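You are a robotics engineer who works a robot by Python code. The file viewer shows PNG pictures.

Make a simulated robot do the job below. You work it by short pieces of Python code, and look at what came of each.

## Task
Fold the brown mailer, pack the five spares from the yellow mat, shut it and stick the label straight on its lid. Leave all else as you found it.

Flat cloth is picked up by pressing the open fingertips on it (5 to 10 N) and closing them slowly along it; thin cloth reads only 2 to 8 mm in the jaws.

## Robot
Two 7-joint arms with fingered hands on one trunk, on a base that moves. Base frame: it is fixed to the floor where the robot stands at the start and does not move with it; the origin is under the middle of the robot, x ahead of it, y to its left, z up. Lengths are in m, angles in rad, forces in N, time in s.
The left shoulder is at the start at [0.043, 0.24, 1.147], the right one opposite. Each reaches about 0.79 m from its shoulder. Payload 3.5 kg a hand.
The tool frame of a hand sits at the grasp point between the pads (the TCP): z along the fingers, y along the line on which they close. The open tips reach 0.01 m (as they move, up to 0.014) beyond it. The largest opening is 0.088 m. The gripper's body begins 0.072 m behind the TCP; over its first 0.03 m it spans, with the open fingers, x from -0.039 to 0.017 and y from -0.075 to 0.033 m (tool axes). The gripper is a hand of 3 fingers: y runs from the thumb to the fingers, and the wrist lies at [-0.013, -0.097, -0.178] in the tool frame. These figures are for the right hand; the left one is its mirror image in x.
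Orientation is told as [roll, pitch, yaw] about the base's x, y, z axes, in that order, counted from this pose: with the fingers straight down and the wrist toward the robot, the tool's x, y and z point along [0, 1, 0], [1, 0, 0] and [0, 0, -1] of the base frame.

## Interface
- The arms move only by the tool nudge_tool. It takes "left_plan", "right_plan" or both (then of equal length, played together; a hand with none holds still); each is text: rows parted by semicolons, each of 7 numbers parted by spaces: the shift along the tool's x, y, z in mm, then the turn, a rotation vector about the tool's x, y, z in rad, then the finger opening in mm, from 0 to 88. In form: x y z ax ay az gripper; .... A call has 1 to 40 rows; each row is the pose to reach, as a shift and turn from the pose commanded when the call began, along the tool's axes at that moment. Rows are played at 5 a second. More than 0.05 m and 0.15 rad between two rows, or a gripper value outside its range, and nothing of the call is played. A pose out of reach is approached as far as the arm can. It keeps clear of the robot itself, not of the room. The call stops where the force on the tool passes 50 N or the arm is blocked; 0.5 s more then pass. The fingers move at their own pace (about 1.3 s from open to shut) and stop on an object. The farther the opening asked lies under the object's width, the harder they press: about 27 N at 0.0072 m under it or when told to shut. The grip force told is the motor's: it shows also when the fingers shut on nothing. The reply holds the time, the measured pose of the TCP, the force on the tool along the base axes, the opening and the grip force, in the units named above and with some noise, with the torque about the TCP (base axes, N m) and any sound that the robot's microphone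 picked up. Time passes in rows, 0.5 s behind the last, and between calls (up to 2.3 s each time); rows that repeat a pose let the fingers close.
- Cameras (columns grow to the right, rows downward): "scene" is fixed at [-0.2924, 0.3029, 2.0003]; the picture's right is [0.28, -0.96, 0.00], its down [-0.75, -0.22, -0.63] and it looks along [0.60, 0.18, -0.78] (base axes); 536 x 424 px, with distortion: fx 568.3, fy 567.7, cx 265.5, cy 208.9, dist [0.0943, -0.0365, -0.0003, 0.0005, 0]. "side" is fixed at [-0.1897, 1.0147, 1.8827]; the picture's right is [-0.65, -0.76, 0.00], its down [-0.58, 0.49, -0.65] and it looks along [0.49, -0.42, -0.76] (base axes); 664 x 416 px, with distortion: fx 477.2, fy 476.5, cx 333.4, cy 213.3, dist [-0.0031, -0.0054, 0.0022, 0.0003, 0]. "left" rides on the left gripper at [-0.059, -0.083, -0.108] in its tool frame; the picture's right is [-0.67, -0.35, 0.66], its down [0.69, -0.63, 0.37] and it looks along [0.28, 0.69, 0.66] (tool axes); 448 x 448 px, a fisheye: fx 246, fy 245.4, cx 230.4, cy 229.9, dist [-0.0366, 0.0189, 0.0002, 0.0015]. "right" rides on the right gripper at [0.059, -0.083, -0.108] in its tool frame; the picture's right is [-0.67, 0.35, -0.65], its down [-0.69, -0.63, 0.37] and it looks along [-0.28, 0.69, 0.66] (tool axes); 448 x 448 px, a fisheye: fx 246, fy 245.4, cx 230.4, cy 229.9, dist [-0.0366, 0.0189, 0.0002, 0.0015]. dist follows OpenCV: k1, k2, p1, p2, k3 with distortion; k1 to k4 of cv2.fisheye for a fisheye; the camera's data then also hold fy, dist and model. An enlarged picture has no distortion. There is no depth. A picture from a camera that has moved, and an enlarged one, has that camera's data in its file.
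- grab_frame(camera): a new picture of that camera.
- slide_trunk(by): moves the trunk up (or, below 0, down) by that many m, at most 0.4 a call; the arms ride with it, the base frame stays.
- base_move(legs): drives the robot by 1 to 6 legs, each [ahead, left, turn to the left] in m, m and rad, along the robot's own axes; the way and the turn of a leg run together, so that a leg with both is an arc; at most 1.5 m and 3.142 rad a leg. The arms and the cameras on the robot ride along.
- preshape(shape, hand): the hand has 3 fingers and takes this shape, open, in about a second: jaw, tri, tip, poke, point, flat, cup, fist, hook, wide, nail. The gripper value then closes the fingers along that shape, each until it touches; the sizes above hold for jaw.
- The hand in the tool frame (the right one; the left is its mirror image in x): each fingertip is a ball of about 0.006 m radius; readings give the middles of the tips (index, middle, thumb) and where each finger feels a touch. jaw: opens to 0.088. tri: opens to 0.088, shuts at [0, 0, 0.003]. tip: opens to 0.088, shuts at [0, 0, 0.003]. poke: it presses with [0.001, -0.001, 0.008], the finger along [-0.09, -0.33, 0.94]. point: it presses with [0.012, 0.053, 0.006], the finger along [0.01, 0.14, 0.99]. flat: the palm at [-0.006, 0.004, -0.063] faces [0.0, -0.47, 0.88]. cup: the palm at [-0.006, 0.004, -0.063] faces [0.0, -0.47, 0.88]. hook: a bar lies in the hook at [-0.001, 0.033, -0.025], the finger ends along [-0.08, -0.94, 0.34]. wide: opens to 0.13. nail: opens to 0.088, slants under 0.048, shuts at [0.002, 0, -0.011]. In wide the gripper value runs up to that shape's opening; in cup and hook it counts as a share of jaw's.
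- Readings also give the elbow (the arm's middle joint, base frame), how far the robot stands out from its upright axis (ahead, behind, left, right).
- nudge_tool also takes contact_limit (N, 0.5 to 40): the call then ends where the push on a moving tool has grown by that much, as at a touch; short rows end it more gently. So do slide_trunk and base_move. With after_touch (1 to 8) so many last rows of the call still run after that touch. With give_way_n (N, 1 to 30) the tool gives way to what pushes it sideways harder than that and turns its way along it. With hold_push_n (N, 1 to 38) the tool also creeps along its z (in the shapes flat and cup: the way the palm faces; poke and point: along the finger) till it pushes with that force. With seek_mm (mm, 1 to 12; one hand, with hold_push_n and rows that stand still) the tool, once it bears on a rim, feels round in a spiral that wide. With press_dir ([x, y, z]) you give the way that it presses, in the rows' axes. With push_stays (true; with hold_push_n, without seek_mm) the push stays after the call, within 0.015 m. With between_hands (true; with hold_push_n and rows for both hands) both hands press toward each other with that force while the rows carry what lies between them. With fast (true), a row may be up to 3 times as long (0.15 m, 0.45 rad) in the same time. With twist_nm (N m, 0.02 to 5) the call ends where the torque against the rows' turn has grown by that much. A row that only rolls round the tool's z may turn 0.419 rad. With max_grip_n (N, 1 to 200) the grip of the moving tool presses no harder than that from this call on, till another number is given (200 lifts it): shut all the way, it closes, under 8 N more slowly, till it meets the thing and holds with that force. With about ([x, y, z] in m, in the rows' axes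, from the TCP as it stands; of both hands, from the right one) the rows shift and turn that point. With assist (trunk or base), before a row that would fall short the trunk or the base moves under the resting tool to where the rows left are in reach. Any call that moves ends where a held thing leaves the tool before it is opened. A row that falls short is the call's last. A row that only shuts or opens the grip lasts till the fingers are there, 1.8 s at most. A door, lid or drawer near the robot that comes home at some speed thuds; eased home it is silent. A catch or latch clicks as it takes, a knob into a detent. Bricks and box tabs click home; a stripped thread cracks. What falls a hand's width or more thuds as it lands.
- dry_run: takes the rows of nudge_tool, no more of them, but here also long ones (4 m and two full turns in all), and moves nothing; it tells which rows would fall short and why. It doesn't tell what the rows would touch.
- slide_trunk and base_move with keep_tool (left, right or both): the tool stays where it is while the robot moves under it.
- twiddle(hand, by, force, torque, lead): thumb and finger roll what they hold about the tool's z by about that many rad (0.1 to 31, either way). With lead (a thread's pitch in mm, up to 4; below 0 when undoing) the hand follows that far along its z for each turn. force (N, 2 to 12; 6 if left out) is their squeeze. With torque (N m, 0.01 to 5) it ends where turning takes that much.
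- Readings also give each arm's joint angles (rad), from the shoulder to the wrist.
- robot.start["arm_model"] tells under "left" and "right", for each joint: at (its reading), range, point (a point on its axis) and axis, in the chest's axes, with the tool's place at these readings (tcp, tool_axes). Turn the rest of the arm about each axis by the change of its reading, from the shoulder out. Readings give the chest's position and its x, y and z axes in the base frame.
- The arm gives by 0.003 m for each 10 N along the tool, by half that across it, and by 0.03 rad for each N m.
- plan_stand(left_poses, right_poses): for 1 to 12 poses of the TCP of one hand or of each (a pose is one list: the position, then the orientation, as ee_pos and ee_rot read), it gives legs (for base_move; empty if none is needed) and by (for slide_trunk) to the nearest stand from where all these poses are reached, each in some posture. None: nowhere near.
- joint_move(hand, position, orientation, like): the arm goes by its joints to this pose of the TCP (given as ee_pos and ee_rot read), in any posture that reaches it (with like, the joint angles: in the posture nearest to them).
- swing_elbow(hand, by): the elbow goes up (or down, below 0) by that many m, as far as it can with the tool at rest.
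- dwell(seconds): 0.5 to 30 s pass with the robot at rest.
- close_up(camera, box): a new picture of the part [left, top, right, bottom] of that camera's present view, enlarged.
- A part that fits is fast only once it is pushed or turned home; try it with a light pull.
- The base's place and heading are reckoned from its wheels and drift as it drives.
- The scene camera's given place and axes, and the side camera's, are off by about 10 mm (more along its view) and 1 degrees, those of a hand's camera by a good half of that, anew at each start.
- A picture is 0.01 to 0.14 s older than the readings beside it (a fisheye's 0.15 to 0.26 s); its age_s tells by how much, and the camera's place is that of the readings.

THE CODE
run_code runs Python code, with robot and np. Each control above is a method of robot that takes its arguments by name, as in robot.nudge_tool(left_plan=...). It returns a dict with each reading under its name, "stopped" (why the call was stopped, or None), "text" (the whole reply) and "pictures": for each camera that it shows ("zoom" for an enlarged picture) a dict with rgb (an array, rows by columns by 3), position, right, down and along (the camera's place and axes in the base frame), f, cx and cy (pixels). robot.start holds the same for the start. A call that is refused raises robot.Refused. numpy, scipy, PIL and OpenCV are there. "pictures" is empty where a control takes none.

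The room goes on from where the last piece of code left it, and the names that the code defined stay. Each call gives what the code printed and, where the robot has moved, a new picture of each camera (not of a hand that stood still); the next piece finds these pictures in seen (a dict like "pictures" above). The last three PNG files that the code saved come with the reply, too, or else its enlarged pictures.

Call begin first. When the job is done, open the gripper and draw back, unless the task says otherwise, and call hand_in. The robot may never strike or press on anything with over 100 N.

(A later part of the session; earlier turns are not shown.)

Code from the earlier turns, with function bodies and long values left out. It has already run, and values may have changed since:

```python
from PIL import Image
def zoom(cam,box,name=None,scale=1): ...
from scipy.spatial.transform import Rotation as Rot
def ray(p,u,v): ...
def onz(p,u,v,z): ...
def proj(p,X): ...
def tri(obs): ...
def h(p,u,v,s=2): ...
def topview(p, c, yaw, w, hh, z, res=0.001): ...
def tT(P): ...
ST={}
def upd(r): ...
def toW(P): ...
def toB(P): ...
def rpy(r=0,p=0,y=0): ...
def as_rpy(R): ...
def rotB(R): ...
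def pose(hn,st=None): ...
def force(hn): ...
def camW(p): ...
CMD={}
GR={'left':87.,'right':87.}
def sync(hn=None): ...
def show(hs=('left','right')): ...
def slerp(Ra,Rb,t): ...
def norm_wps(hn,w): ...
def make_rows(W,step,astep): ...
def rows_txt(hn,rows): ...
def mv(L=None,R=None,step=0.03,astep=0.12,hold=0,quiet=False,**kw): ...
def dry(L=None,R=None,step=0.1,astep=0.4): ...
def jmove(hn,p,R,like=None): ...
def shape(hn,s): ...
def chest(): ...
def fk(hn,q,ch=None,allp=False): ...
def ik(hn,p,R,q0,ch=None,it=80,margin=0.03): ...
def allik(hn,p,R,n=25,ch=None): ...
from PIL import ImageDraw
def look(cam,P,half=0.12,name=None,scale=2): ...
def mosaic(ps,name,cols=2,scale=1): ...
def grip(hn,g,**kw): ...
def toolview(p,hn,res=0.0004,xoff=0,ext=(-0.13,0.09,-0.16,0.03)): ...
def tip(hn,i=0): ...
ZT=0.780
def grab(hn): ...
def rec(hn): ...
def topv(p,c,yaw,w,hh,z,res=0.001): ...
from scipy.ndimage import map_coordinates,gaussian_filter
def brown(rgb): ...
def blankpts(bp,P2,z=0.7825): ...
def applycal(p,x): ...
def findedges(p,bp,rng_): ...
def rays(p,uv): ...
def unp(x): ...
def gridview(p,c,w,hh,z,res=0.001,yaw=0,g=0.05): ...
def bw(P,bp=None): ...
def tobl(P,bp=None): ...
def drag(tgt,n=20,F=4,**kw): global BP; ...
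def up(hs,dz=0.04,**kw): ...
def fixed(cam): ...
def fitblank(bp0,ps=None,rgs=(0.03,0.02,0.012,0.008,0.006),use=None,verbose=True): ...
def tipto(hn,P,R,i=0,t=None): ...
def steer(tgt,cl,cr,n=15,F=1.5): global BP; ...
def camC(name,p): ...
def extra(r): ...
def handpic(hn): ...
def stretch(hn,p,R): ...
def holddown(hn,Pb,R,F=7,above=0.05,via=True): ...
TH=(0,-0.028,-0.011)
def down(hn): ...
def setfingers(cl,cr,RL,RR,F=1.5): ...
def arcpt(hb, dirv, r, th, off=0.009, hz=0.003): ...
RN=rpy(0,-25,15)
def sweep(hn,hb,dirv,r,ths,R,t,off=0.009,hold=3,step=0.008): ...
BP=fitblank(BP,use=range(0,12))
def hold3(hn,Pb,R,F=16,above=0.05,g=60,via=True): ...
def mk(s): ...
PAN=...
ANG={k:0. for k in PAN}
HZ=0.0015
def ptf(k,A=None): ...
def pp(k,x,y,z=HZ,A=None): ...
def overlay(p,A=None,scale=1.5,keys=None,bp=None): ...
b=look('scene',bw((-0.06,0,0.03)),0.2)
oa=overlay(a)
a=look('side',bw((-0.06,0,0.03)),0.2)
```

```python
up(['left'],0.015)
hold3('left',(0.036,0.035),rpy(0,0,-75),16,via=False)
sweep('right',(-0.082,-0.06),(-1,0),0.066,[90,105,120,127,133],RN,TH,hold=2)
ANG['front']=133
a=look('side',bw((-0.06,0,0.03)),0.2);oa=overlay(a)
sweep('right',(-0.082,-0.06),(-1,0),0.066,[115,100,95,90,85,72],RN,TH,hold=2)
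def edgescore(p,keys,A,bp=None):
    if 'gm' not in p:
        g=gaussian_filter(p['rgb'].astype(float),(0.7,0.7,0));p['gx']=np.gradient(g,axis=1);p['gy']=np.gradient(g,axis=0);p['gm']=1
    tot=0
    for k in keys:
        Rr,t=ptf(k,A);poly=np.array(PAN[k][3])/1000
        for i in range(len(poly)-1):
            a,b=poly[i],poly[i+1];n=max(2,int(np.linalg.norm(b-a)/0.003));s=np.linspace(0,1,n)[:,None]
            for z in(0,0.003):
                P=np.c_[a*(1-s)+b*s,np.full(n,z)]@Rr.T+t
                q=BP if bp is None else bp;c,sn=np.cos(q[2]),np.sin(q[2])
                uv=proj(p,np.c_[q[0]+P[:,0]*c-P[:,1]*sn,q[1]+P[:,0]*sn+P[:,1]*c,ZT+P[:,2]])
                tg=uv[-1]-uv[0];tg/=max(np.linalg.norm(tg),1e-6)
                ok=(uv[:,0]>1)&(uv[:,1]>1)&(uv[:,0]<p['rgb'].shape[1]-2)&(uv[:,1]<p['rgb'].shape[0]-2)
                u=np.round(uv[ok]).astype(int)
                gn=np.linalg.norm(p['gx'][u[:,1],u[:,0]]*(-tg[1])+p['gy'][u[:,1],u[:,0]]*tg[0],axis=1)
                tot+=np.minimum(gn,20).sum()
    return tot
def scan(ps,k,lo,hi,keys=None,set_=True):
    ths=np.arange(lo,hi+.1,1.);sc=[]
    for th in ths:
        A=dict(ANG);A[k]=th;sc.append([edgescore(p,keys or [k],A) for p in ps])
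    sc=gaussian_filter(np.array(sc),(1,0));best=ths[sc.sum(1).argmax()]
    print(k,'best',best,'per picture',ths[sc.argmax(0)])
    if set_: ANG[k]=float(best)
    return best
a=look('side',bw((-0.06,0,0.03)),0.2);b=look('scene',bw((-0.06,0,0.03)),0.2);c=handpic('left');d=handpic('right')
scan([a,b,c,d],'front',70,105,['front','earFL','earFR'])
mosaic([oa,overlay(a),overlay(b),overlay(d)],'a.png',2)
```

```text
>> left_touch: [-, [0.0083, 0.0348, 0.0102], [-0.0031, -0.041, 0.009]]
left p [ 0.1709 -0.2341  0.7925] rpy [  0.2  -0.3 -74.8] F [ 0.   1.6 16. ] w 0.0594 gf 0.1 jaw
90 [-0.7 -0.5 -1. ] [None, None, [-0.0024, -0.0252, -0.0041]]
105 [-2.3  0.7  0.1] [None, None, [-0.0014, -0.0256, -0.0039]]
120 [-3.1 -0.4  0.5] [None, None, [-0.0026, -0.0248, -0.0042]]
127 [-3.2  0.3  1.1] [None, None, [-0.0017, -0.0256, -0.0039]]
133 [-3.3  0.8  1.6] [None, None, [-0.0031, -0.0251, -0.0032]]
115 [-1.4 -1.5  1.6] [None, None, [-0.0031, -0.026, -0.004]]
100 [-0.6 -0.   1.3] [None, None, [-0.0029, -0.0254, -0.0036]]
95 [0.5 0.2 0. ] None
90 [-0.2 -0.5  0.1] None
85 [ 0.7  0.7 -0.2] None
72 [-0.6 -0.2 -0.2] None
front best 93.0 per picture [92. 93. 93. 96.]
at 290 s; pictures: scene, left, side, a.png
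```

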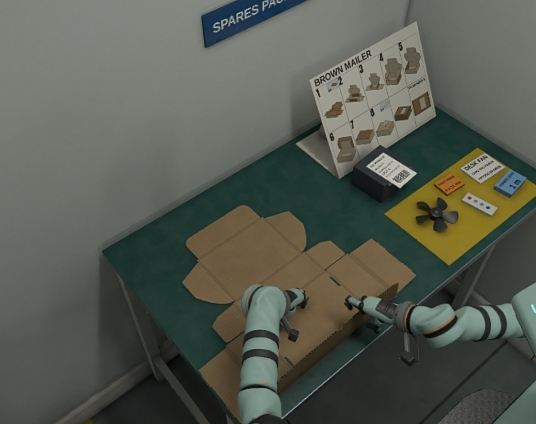

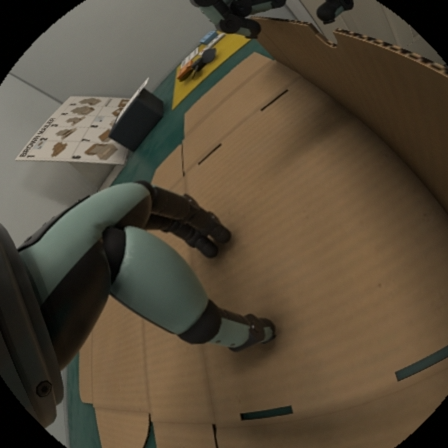

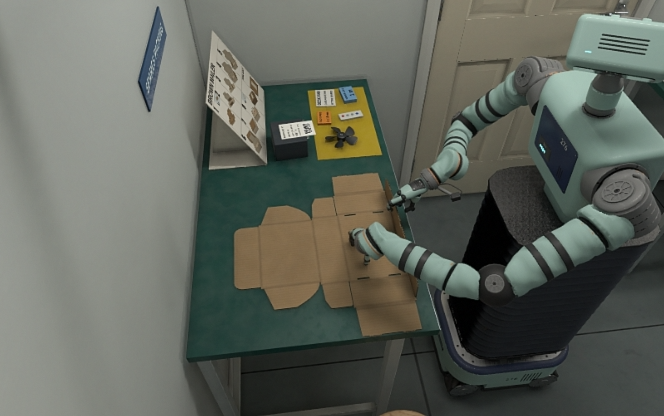

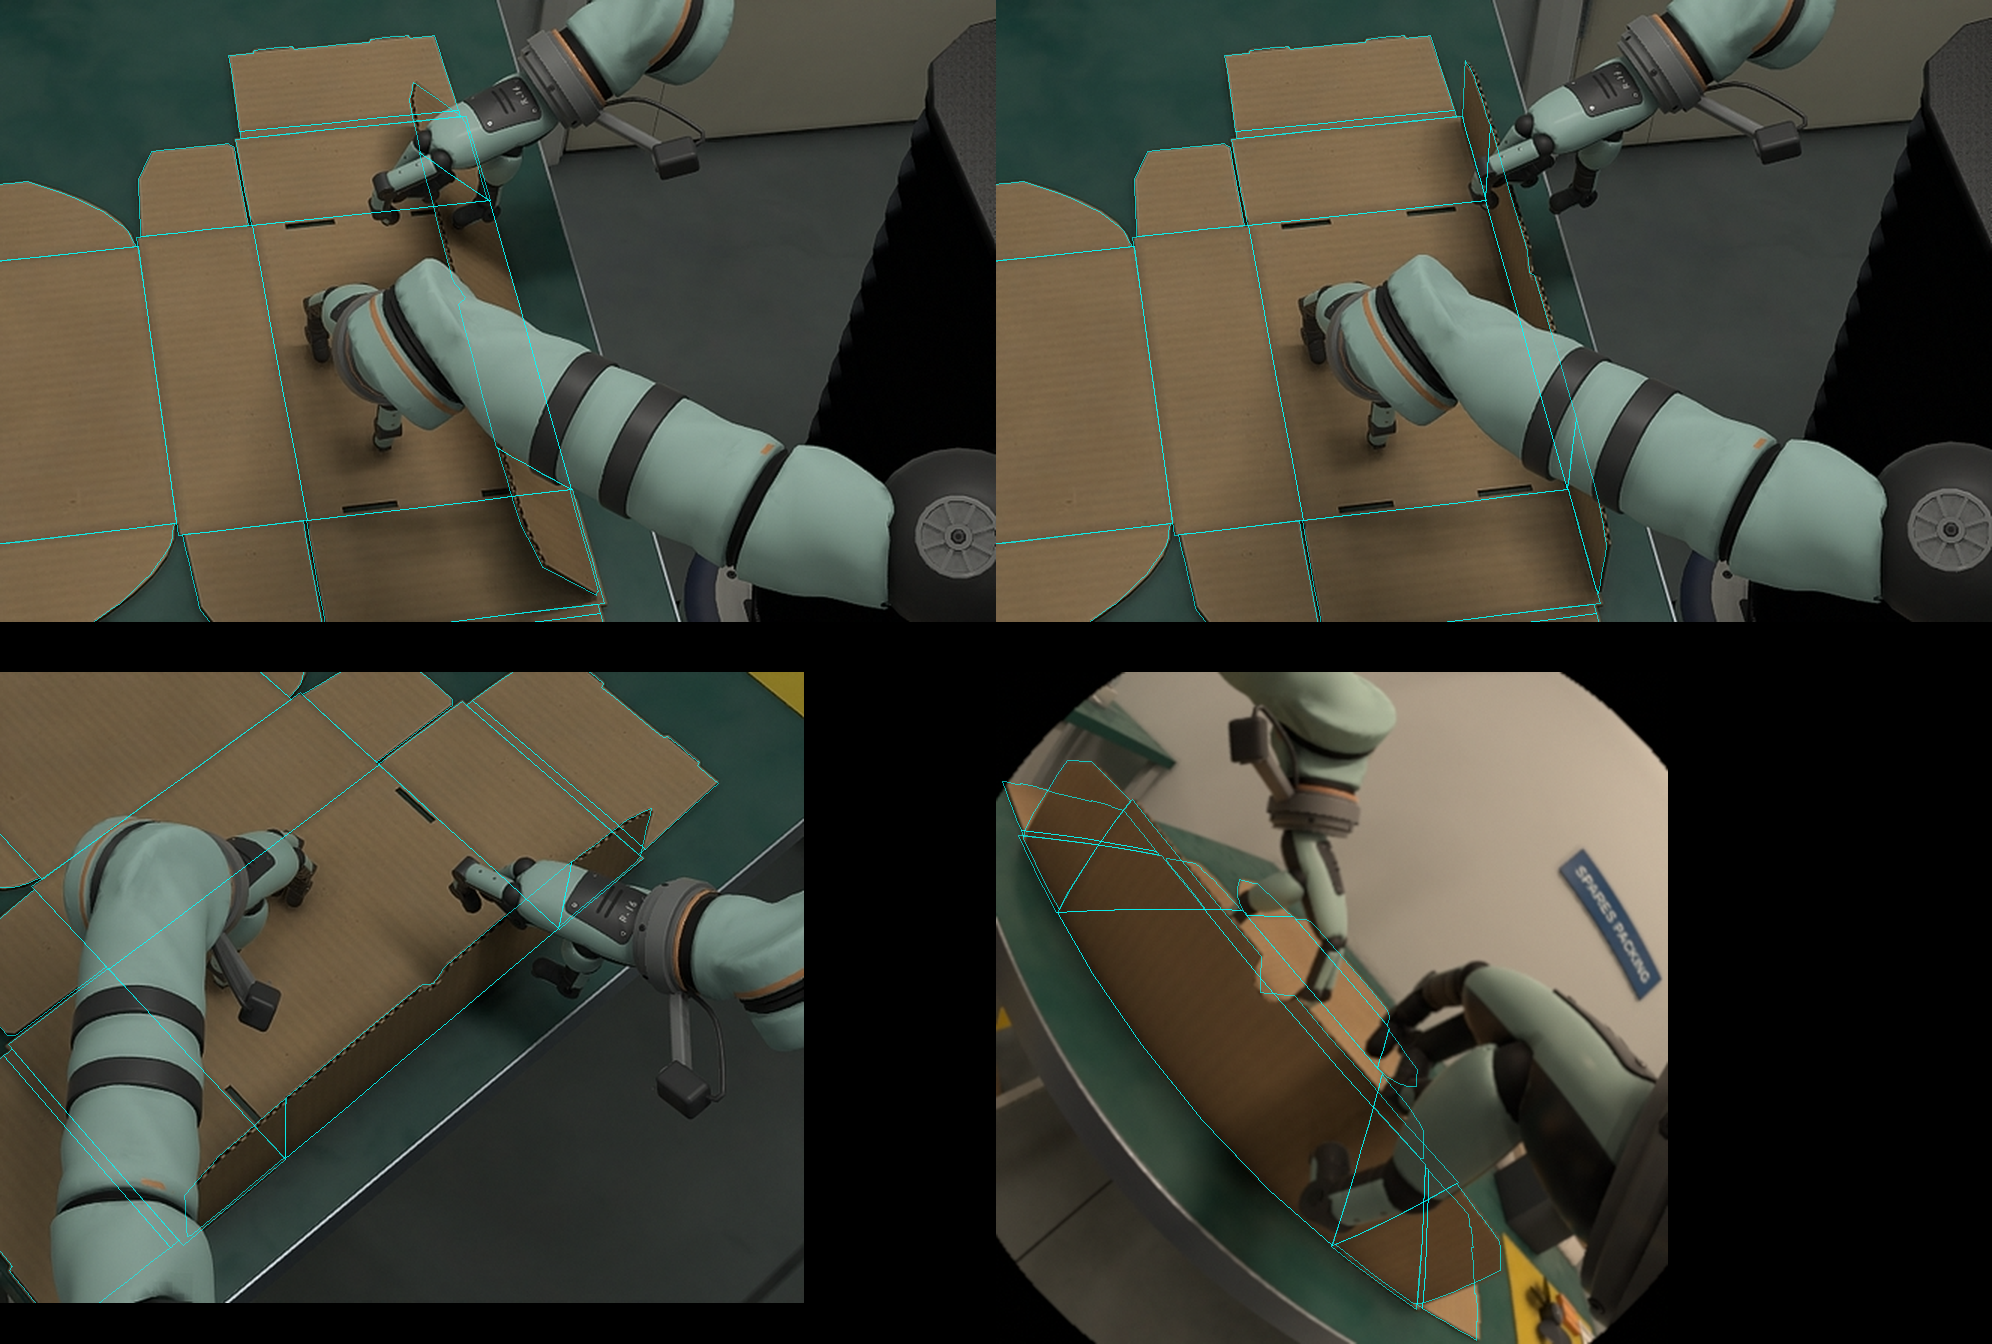

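```python
up(['right'],0.06)
up(['left'],0.11)
mv(L=([0.05,0.08,0.98],rpy(0,0,-20)),quiet=True)
shape('right','jaw');grip('right',45)
mv(R=(bw((-0.079,-0.035,0.12)),rpy(0,0,1)),quiet=True)
mv(R=(bw((-0.079,-0.035,0.06)),),step=0.015,quiet=True)
r=grip('right',0,max_grip_n=15);r=grip('right',0);extra(r);show(['right']);print(ST['right_fingertips'])
a=handpic('right');b=look('side',bw((-0.08,-0.03,0.05)),0.12)
mosaic([a,b],'a.png',2,1.5)
```

```text
>> right_touch: [[0.006, -0.0012, 0.0027], [-0.0109, -0.0006, 0.0021], [0.0006, -0.0042, 0.0018]]
right p [ 0.0571 -0.3089  0.8383] rpy [-0.2  0.2  1. ] F [ 0.1 -0.3  0. ] w 0.0 gf 14.7 jaw
[[0.0067, 0.0016, 0.0029], [-0.0096, 0.0032, 0.0014], [0.0006, -0.0081, 0.0011]]
at 304 s; pictures: scene, right, left, side, a.png
```

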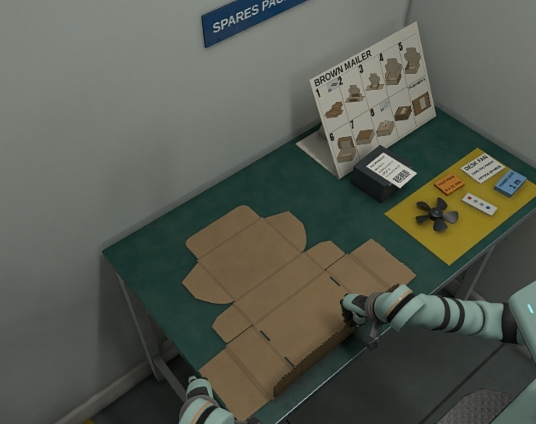

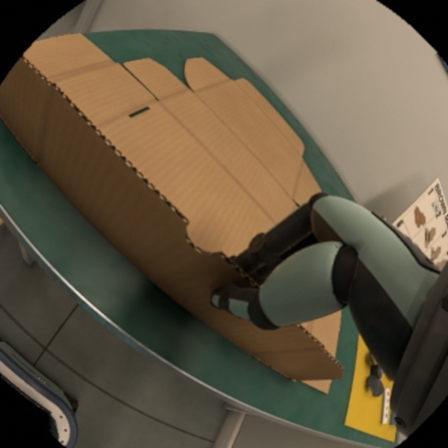

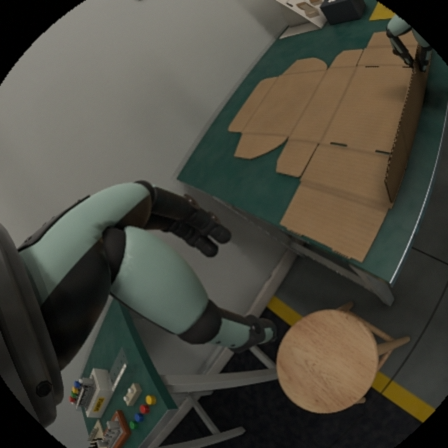

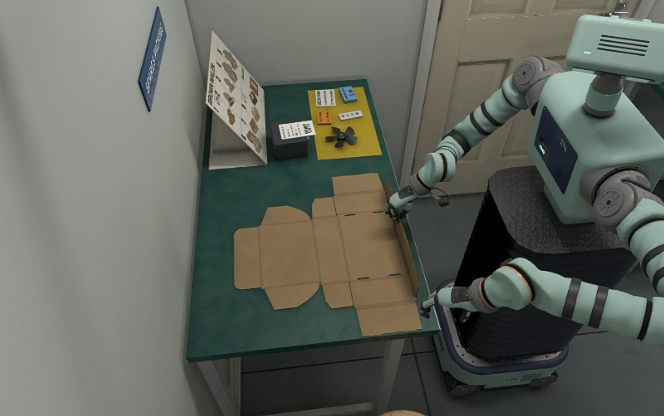

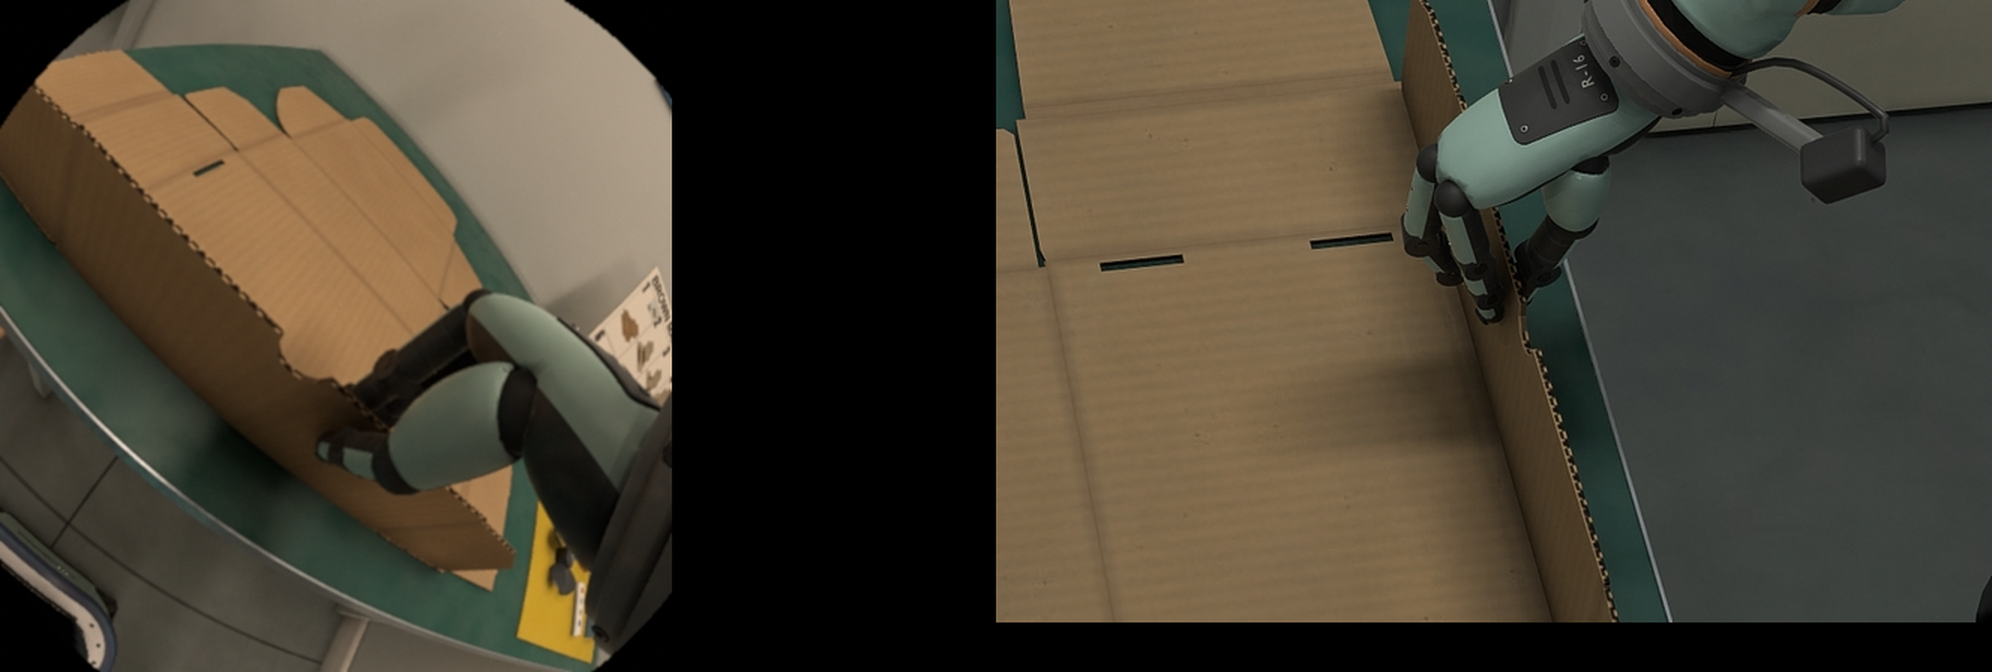

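```python
pl=handpic('left')
mv(L=([0.05,0.2,0.98],rpy(0,0,-10)),quiet=True)
pl2=handpic('left')
def carry(hn,tgt,n=12,dz=0.002,step=0.012):
    global BP
    k='L' if hn=='left' else 'R';a=tobl(CMD[hn][0]);R_=CMD[hn][1];Ws=[]
    for t in np.linspace(0,1,n+1)[1:]:
        q=BP+(np.array(tgt)-BP)*t;Ws.append((bw(a+[0,0,dz*(t<1)],q),Rot.from_euler('z',q[2]-BP[2]).as_matrix()@R_))
    r=mv(**{k:Ws},step=step);BP=np.array(tgt,float);return r
carry('right',[0.118,-0.10,np.radians(3)])
BP=fitblank(BP,use=range(0,12))
for z in(0.45,0.5,0.6): print(z,onz(pl,328,360,z),onz(pl,380,360,z))
sd=fixed('side');sc=fixed('scene')
for z in(0.7,0.75,0.8):print(z,[onz(sd,*uv,z).round(3) for uv in[(497,172),(482,182),(517,252),(540,262),(625,252)]])
print(toW([*ST['robot x, y, heading'][:2],0]))
mosaic([pl,pl2],'a.png',2)
```

```text
>> right_touch: [[0.006, 0.0014, 0.0039], [-0.0068, -0.0042, 0.0013], [0.0014, -0.0047, 0.0026]]
right p [ 0.0405 -0.1397  0.8406] rpy [-0.4  0.3  2.6] F [-0.1 -0.1 -0.4] w 0.0 gf 14.7 jaw
blank [ 0.2405 -0.073 ] -20.93 36 0.53
0.45 [0.0909 0.2246 0.45  ] [-0.0248  0.1479  0.45  ]
0.5 [0.0802 0.2113 0.5   ] [-0.0264  0.1406  0.5   ]
0.6 [0.0588 0.1848 0.6   ] [-0.0297  0.1261  0.6   ]
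0.7 [array([-0.376, -0.591,  0.7  ]), array([-0.307, -0.549,  0.7  ]), array([-0.319, -0.247,  0.7  ]), array([-0.374, -0.204,  0.7  ]), array([-0.648, -0.21 ,  0.7  ])]
0.75 [array([-0.346, -0.543,  0.75 ]), array([-0.28 , -0.503,  0.75 ]), array([-0.291, -0.214,  0.75 ]), array([-0.344, -0.172,  0.75 ]), array([-0.606, -0.178,  0.75 ])]
0.8 [array([-0.315, -0.495,  0.8  ]), array([-0.253, -0.457,  0.8  ]), array([-0.263, -0.181,  0.8  ]), array([-0.314, -0.141,  0.8  ]), array([-0.565, -0.147,  0.8  ])]
[-0.4001 -0.2638  0.    ]
at 311 s; pictures: scene, right, left, side, a.png
```

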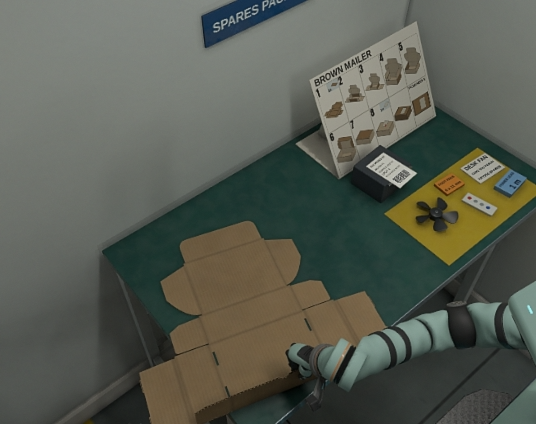

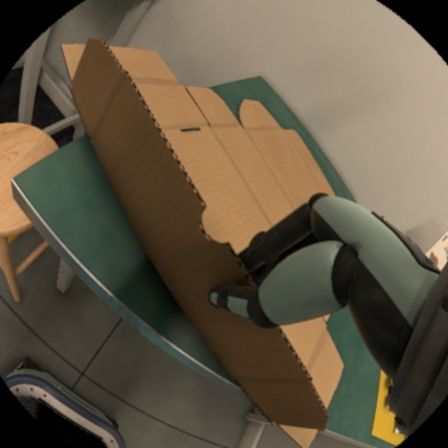

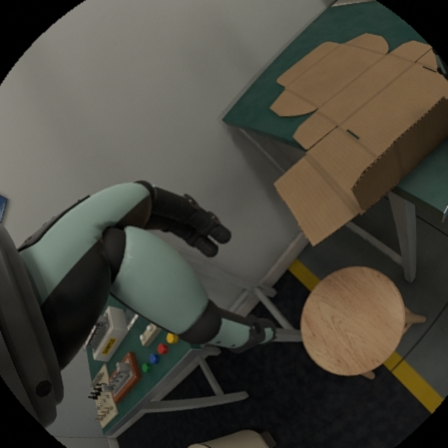

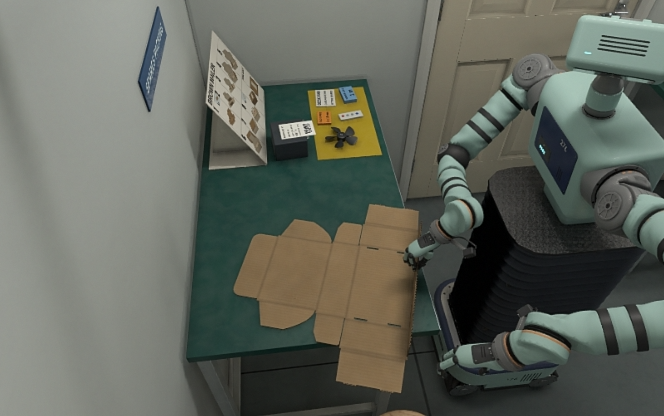

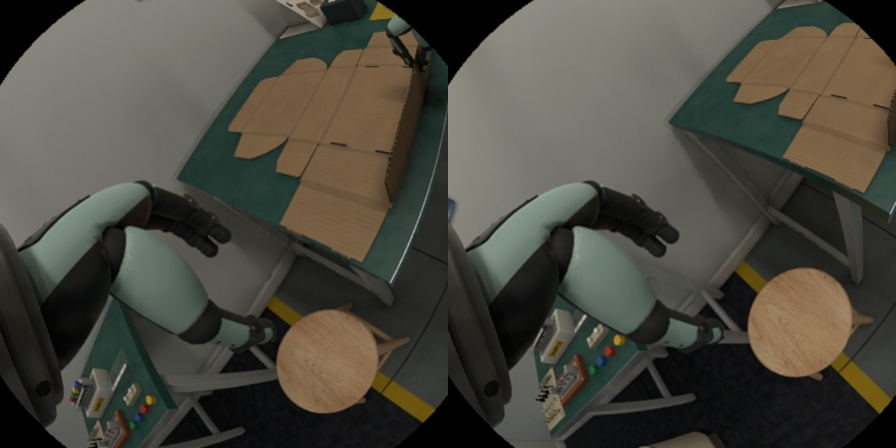

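```python
def refit(bp0,use=range(0,12),cams=('side','scene'),rgs=(0.02,0.012,0.008,0.006)):
    ps=[look(c,bw((0.1,0,0),bp0),0.33) for c in cams]
    return fitblank(bp0,ps,rgs=rgs,use=use),ps
sd=fixed('side')
A_=onz(sd,337,381,0.783);B_=onz(sd,368,204,0.783);print(A_,B_)
d=A_-B_;yw=np.arctan2(d[1],d[0])-np.pi/2;c=(A_+B_)[:2]/2-0.076*np.array([np.cos(yw),np.sin(yw)])
BP,ps=refit([*c,yw])
mosaic([overlay(p) for p in ps],'a.png',2)
```

```text
[0.28  0.117 0.783] [ 0.1181 -0.4205  0.783 ]
blank [ 0.1265 -0.1301] -17.51 201 0.19
at 311 s; pictures: a.png
```

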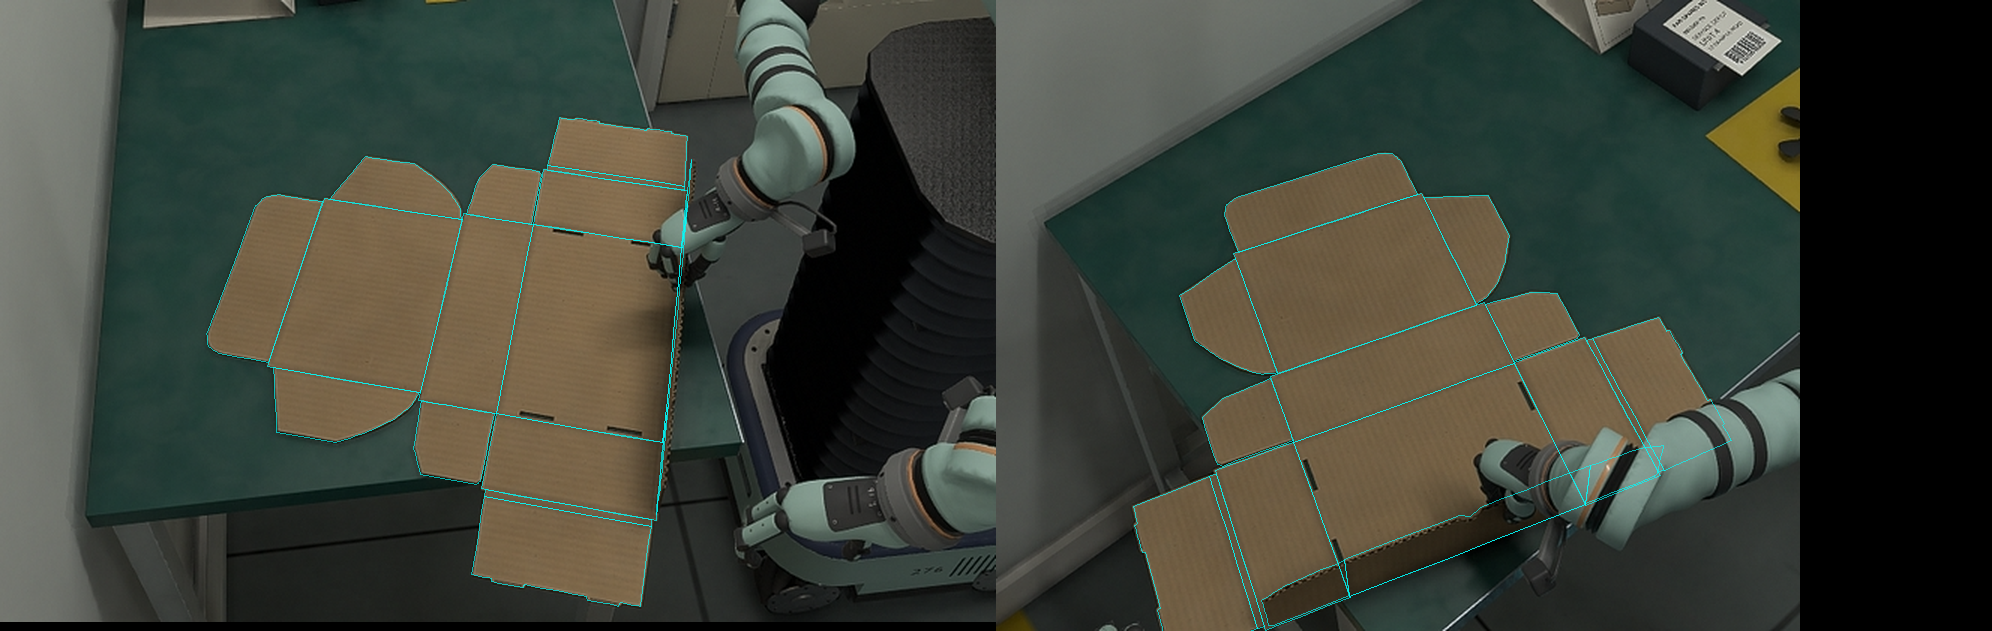

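```python
shape('left','point')
Rq=rpy(0,8,0)
mv(L=tipto('left',bw((0.10,0.24,0.12)),Rq),quiet=True)
mv(L=tipto('left',bw((0.10,0.24,-0.004)),Rq),step=0.02,quiet=True)
piv=tobl(pose('right')[0]);Pw=pose('right')[0]
Ws=[];Wr=[]
for yw in np.radians(np.linspace(-17.5,9,14)):
    c,s=np.cos(yw),np.sin(yw);q=np.array([Pw[0]-(piv[0]*c-piv[1]*s),Pw[1]-(piv[0]*s+piv[1]*c),yw])
    Ws.append(tipto('left',bw((0.084,0.24,-0.004),q),Rq));Wr.append((None,rpy(0,0,max(2.6,np.degrees(yw)))))
mv(L=Ws,R=Wr,step=0.012)
mv(L=(pose('left')[0]+[0.015,0,0],),quiet=True);up(['left'],0.14)
grip('right',45);up(['right'],0.07)
BP,ps=refit(q)
mosaic([overlay(p) for p in ps],'a.png',2)
```

```text
>> right_touch: [[0.0061, 0.0008, 0.0039], [-0.0064, -0.0038, 0.0011], [0.0011, -0.0046, 0.0033]]
  >> right_touch: [[0.0064, -0.0022, 0.0027], [-0.0087, -0.0023, 0.0019], [-0.0014, -0.0046, 0.003]]
left p [0.1052 0.1678 0.7814] rpy [-0.1  7.7 -0.2] F [ 0.3 -0.3  0.3] w 0.0806 gf 0.0 point
right p [ 0.0391 -0.1406  0.8401] rpy [0.1 0.3 8.9] F [-0.4 -1.1 -0.9] w 0.0 gf 14.9 jaw
blank [ 0.1119 -0.0941] 8.83 143 0.25
at 325 s; pictures: scene, right, left, side, a.png
```

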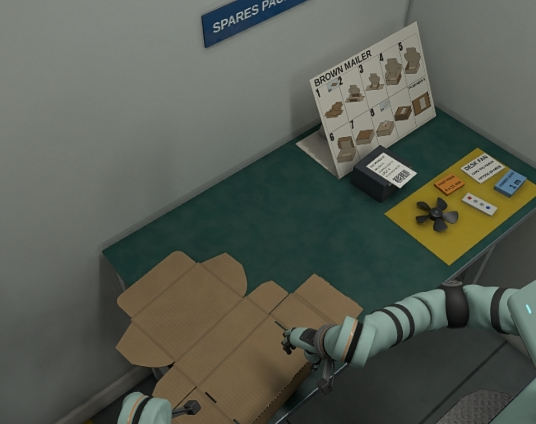

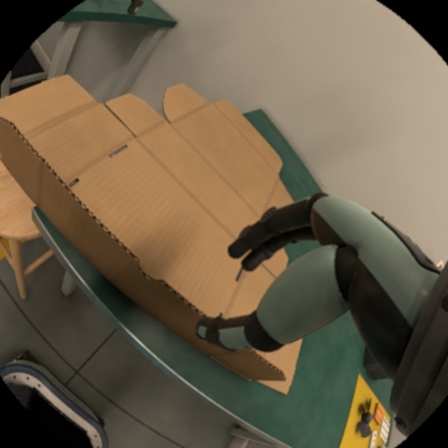

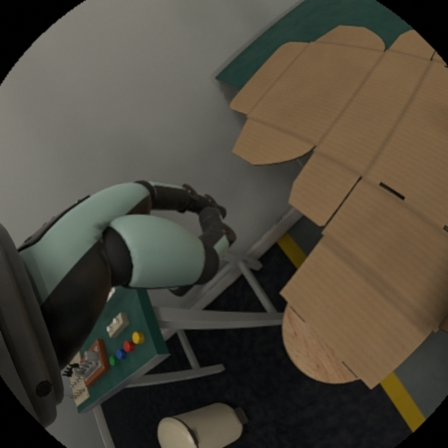

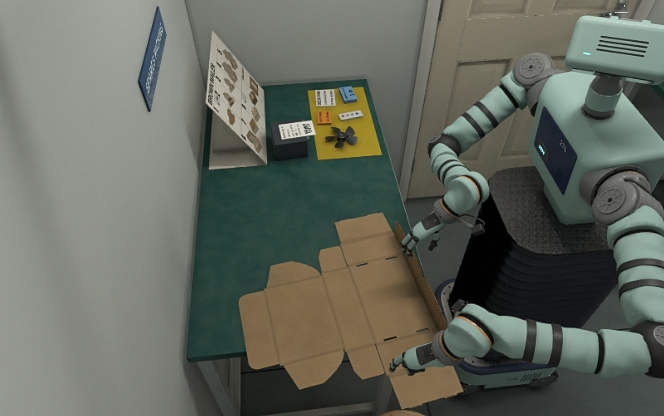

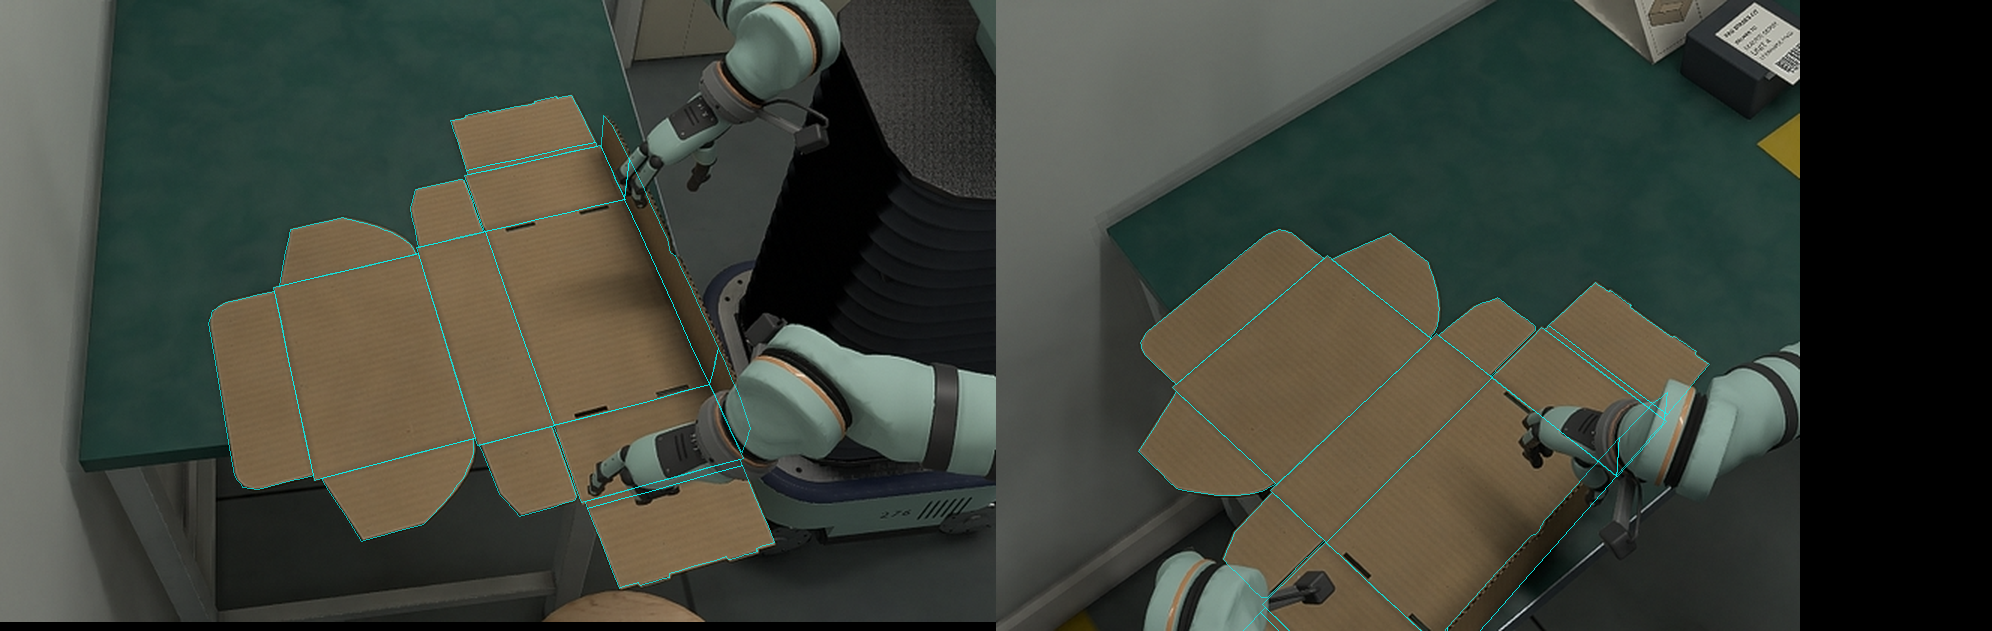

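```python
def Rb(): return Rot.from_euler('z',BP[2]).as_matrix()
def align(a_t,b_t,a_w,b_w):
    def fr(a,b):
        a=np.array(a,float);a/=np.linalg.norm(a);b=np.array(b,float);b=b-a*(a@b);b/=np.linalg.norm(b);return np.c_[a,b,np.cross(a,b)]
    return fr(a_w,b_w)@fr(a_t,b_t).T
FT=(0,0.72,0.69);FN=(0,-0.69,0.72)
FLAT_L=(0.0,0.079,-0.012)
def backpose(th,r=0.062,by=0.105,slope=12,roll=None,off=0.009):
    t=np.radians(th);n=np.array([-np.sin(t),0,np.cos(t)]);s=np.radians(slope)
    f=np.array([0,-1,0])*np.cos(s)+n*np.sin(s)
    tr=np.radians(th if roll is None else roll);n2=np.array([-np.sin(tr),0,np.cos(tr)])
    R=Rb()@align(FT,FN,f,n2)
    return tipto('left',bw(arcpt((0.082,by),(1,0),r,th,off)),R,t=FLAT_L)
cp,cR=chest();print(cp)
ch=(cp+[0.155,0.07,-0.15],cR)
def pathik(hn,Ws,q0,ch=None,pr=True):
    q=np.array(q0);out=[]
    for w in Ws:
        q,e=ik(hn,w[0],w[1],q,ch);out.append((q,e))
        if pr: print(q.round(2),'err %.4f'%e,'elbow',fk(hn,q,ch,True)[2][3].round(3),'wrist',fk(hn,q,ch,True)[2][5].round(3))
    return out
Ws=[backpose(th,roll=ro) for th,ro in[(100,100),(80,85),(60,72),(40,60),(20,50),(0,40)]]
print([as_rpy(w[1]).round(0) for w in Ws])
for q in allik('left',*Ws[0],n=10,ch=ch): print(q.round(2),fk('left',q,ch,True)[2][3].round(3))
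print(ST['left_joint angles'])
```

```text
[-0.3812 -0.2581  1.1539]
[array([-81.,  -5., -50.]), array([-95.,   2., -49.]), array([-107.,    7.,  -50.]), array([-118.,   12.,  -51.]), array([-127.,   17.,  -51.]), array([-137.,   21.,  -52.])]
[ 0.67  1.41 -0.93  1.6  -2.75 -1.69 -0.06] [-0.066  0.328  0.959]
[ 0.4   0.44  0.43  1.58 -2.36  2.83  2.16] [-0.07   0.178  0.749]
[ 0.56  1.35 -0.74  1.59 -2.83 -1.72  0.04] [-0.075  0.327  0.938]
[0.744, 1.515, -0.7, 1.721, 1.635, -1.148, 0.794]
at 325 s; pictures: none, as the robot has not moved
```

```python
print(tri([(pl,175,408),(pl2,196,349)]), tri([(pl,105,290),(pl2,115,290)]))
Ws=[backpose(th,roll=ro) for th,ro in[(133,85),(100,80),(80,70),(60,60),(40,50),(20,40),(0,30)]]
o=pathik('left',Ws,[0.67,1.41,-0.93,1.6,-2.7,-1.69,-0.06],ch)
print()
for q in allik('left',*Ws[-1],n=12,ch=ch): print(q.round(2),fk('left',q,ch,True)[2][3].round(3))
```

```text
(array([0.202 , 0.4597, 0.7435]), [0.0015, 0.0015]) (array([-0.419 , -0.1487,  1.2576]), [0.0217, 0.0217])
[ 0.62  1.59 -0.98  1.83 -2.77 -1.49  0.06] err 0.0001 elbow [-0.096  0.341  1.   ] wrist [0.138 0.258 0.857]
[ 0.71  1.44 -0.99  1.62 -2.66 -1.71  0.26] err 0.0001 elbow [-0.066  0.329  0.968] wrist [0.183 0.264 0.842]
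[ 0.75  1.35 -1.03  1.49 -2.55 -1.82  0.45] err 0.0000 elbow [-0.049  0.319  0.95 ] wrist [0.203 0.266 0.822]
[ 0.76  1.27 -1.06  1.38 -2.45 -1.9   0.61] err 0.0000 elbow [-0.036  0.309  0.932] wrist [0.214 0.268 0.797]
[ 0.76  1.21 -1.09  1.29 -2.36 -1.93  0.75] err 0.0000 elbow [-0.03   0.3    0.915] wrist [0.216 0.267 0.769]
[ 0.73  1.17 -1.11  1.25 -2.3  -1.91  0.84] err 0.0000 elbow [-0.03   0.295  0.901] wrist [0.207 0.266 0.742]
[ 0.69  1.15 -1.14  1.26 -2.26 -1.85  0.89] err 0.0001 elbow [-0.036  0.295  0.893] wrist [0.19  0.263 0.719]

[ 0.74  1.17 -1.23  1.26 -0.24  1.86  2.82] [-0.03   0.294  0.9  ]
[ 1.15  1.16 -1.96  1.26 -1.71 -2.09  0.72] [0.022 0.275 0.952]
[ 0.33  0.65 -0.02  1.24 -1.23  1.97 -2.86] [-0.09   0.223  0.769]
[ 1.18  1.15 -2.    1.26 -1.67 -2.12  0.72] [0.026 0.272 0.955]
at 325 s; pictures: none, as the robot has not moved
```

```python
pl3=handpic('left')
ims=[np.array(gridview(p,(0.2,0.45),1.2,1.0,0.745,0.002,g=0.1)) for p in(pl,pl2,pl3)]
mosaic(ims,'a.png',3)
```

```text
at 325 s; pictures: a.png
```

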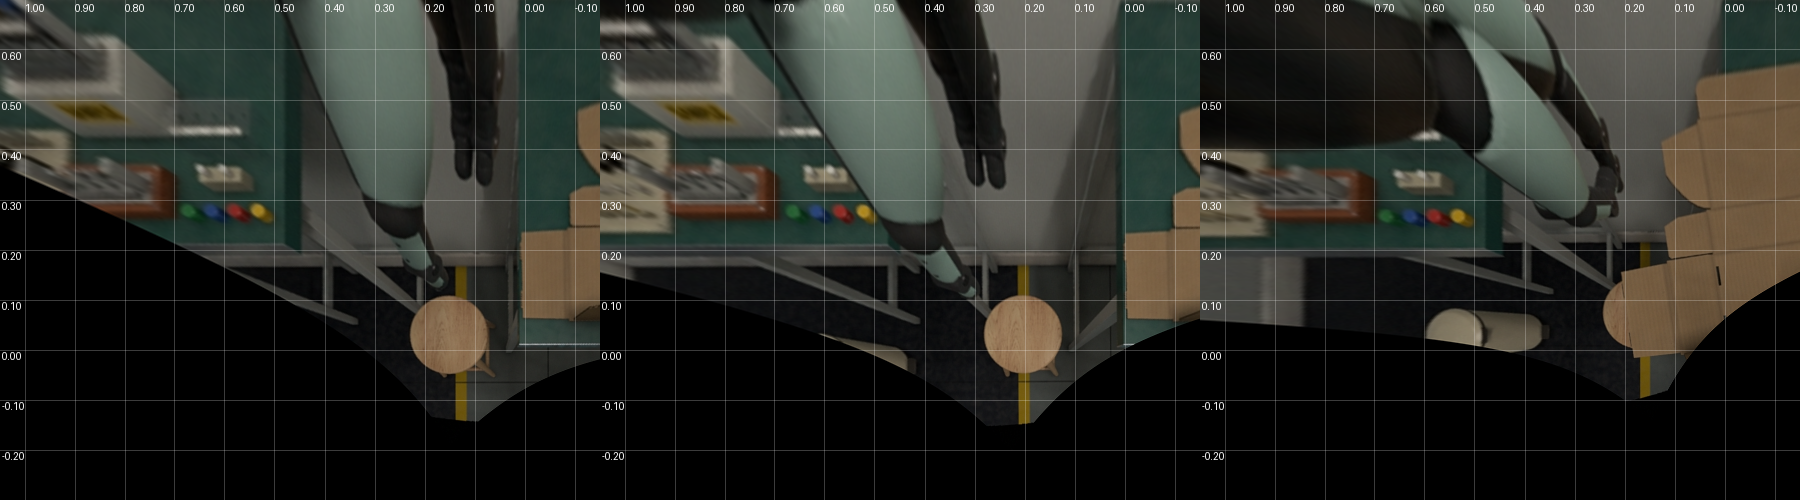

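```python
mv(L=([0.05,0.08,1.05],rpy(0,0,-10)),R=([0.0,-0.42,1.08],rpy(0,0,20)),quiet=True)
shape('left','flat');print(ST['left_fingertips'])
qt=np.array([0.9,1.44,-0.99,1.62,-2.6,-1.71,0.26]);p_,R_=fk('left',qt);print(p_,as_rpy(R_))
jmove('left',p_,R_,like=qt)
```

```text
[[-0.0099, 0.0764, -0.0173], [0.0095, 0.081, -0.009], [-0.0346, 0.0473, -0.0384]]
[-0.0115 -0.0175  1.0799] [-91.0812   0.0688 -50.8965]
left p [-0.0111 -0.0169  1.0806] rpy [-91.1  -0.1 -51. ] F [0.3 0.2 0.5] w 0.0002 gf 0.0 flat
[0.901, 1.447, -0.988, 1.635, -2.604, -1.7, 0.255]
at 333 s; pictures: scene, right, left, side
```

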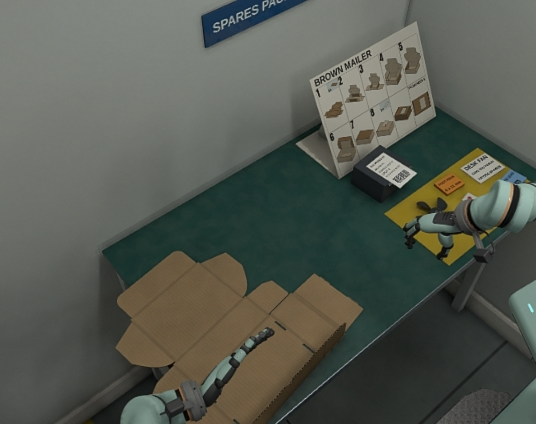

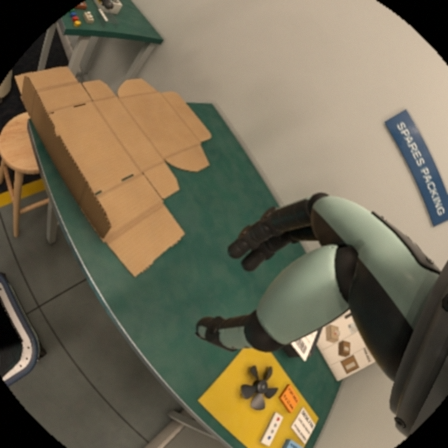

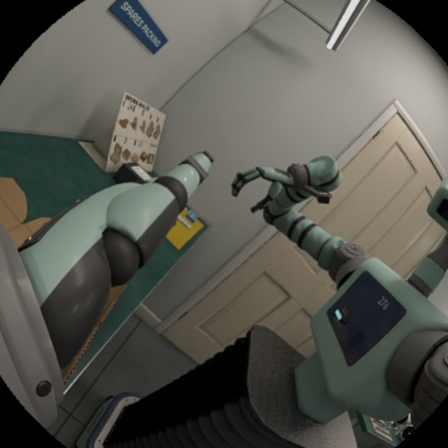

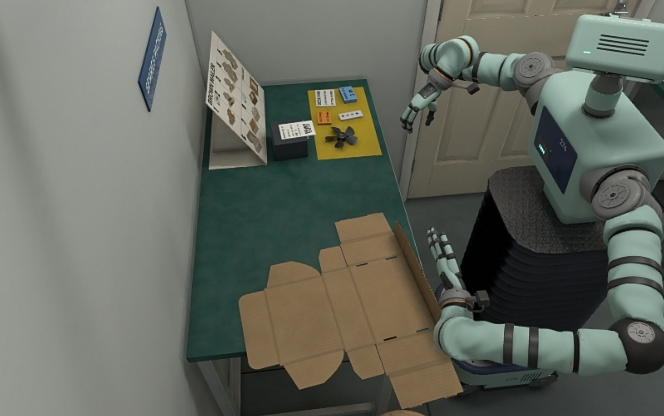

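```python
r=upd(robot.slide_trunk(by=-0.14));extra(r);sync()
r=upd(robot.base_move(legs=[[0.14,0.062,0]]));extra(r);sync();show()
print(toW([*ST['robot x, y, heading'][:2],0]),chest()[0],toW(ST['right_elbow']),toW(ST['left_elbow']))
BP,ps=refit(BP)
pr=handpic('right')
b1=fitblank(BP,[pr],rgs=(0.015,0.01,0.008),use=range(0,12))
mosaic([overlay(pr,scale=2)],'a.png',1)
```

```text
>> the right hand was carried 0.022 m aside
left p [0.1293 0.044  0.9406] rpy [-91.1  -0.1 -50.8] F [ 0.1 -0.1  0.4] w 0.0002 gf 0.1 flat
right p [ 0.1651 -0.361   0.8863] rpy [ 2.4  6.9 20.1] F [-0.2 -0.2  0.4] w 0.0439 gf 0.0 jaw
[-0.2583 -0.2017  0.    ] [-0.1779 -0.1995  0.9957] [ 0.0521 -0.6822  1.0172] [-0.054   0.3248  1.0202]
blank [ 0.1119 -0.094 ] 8.83 133 0.27
blank [ 0.1099 -0.096 ] 8.93 64 0.67
at 337 s; pictures: scene, right, left, side, a.png
```

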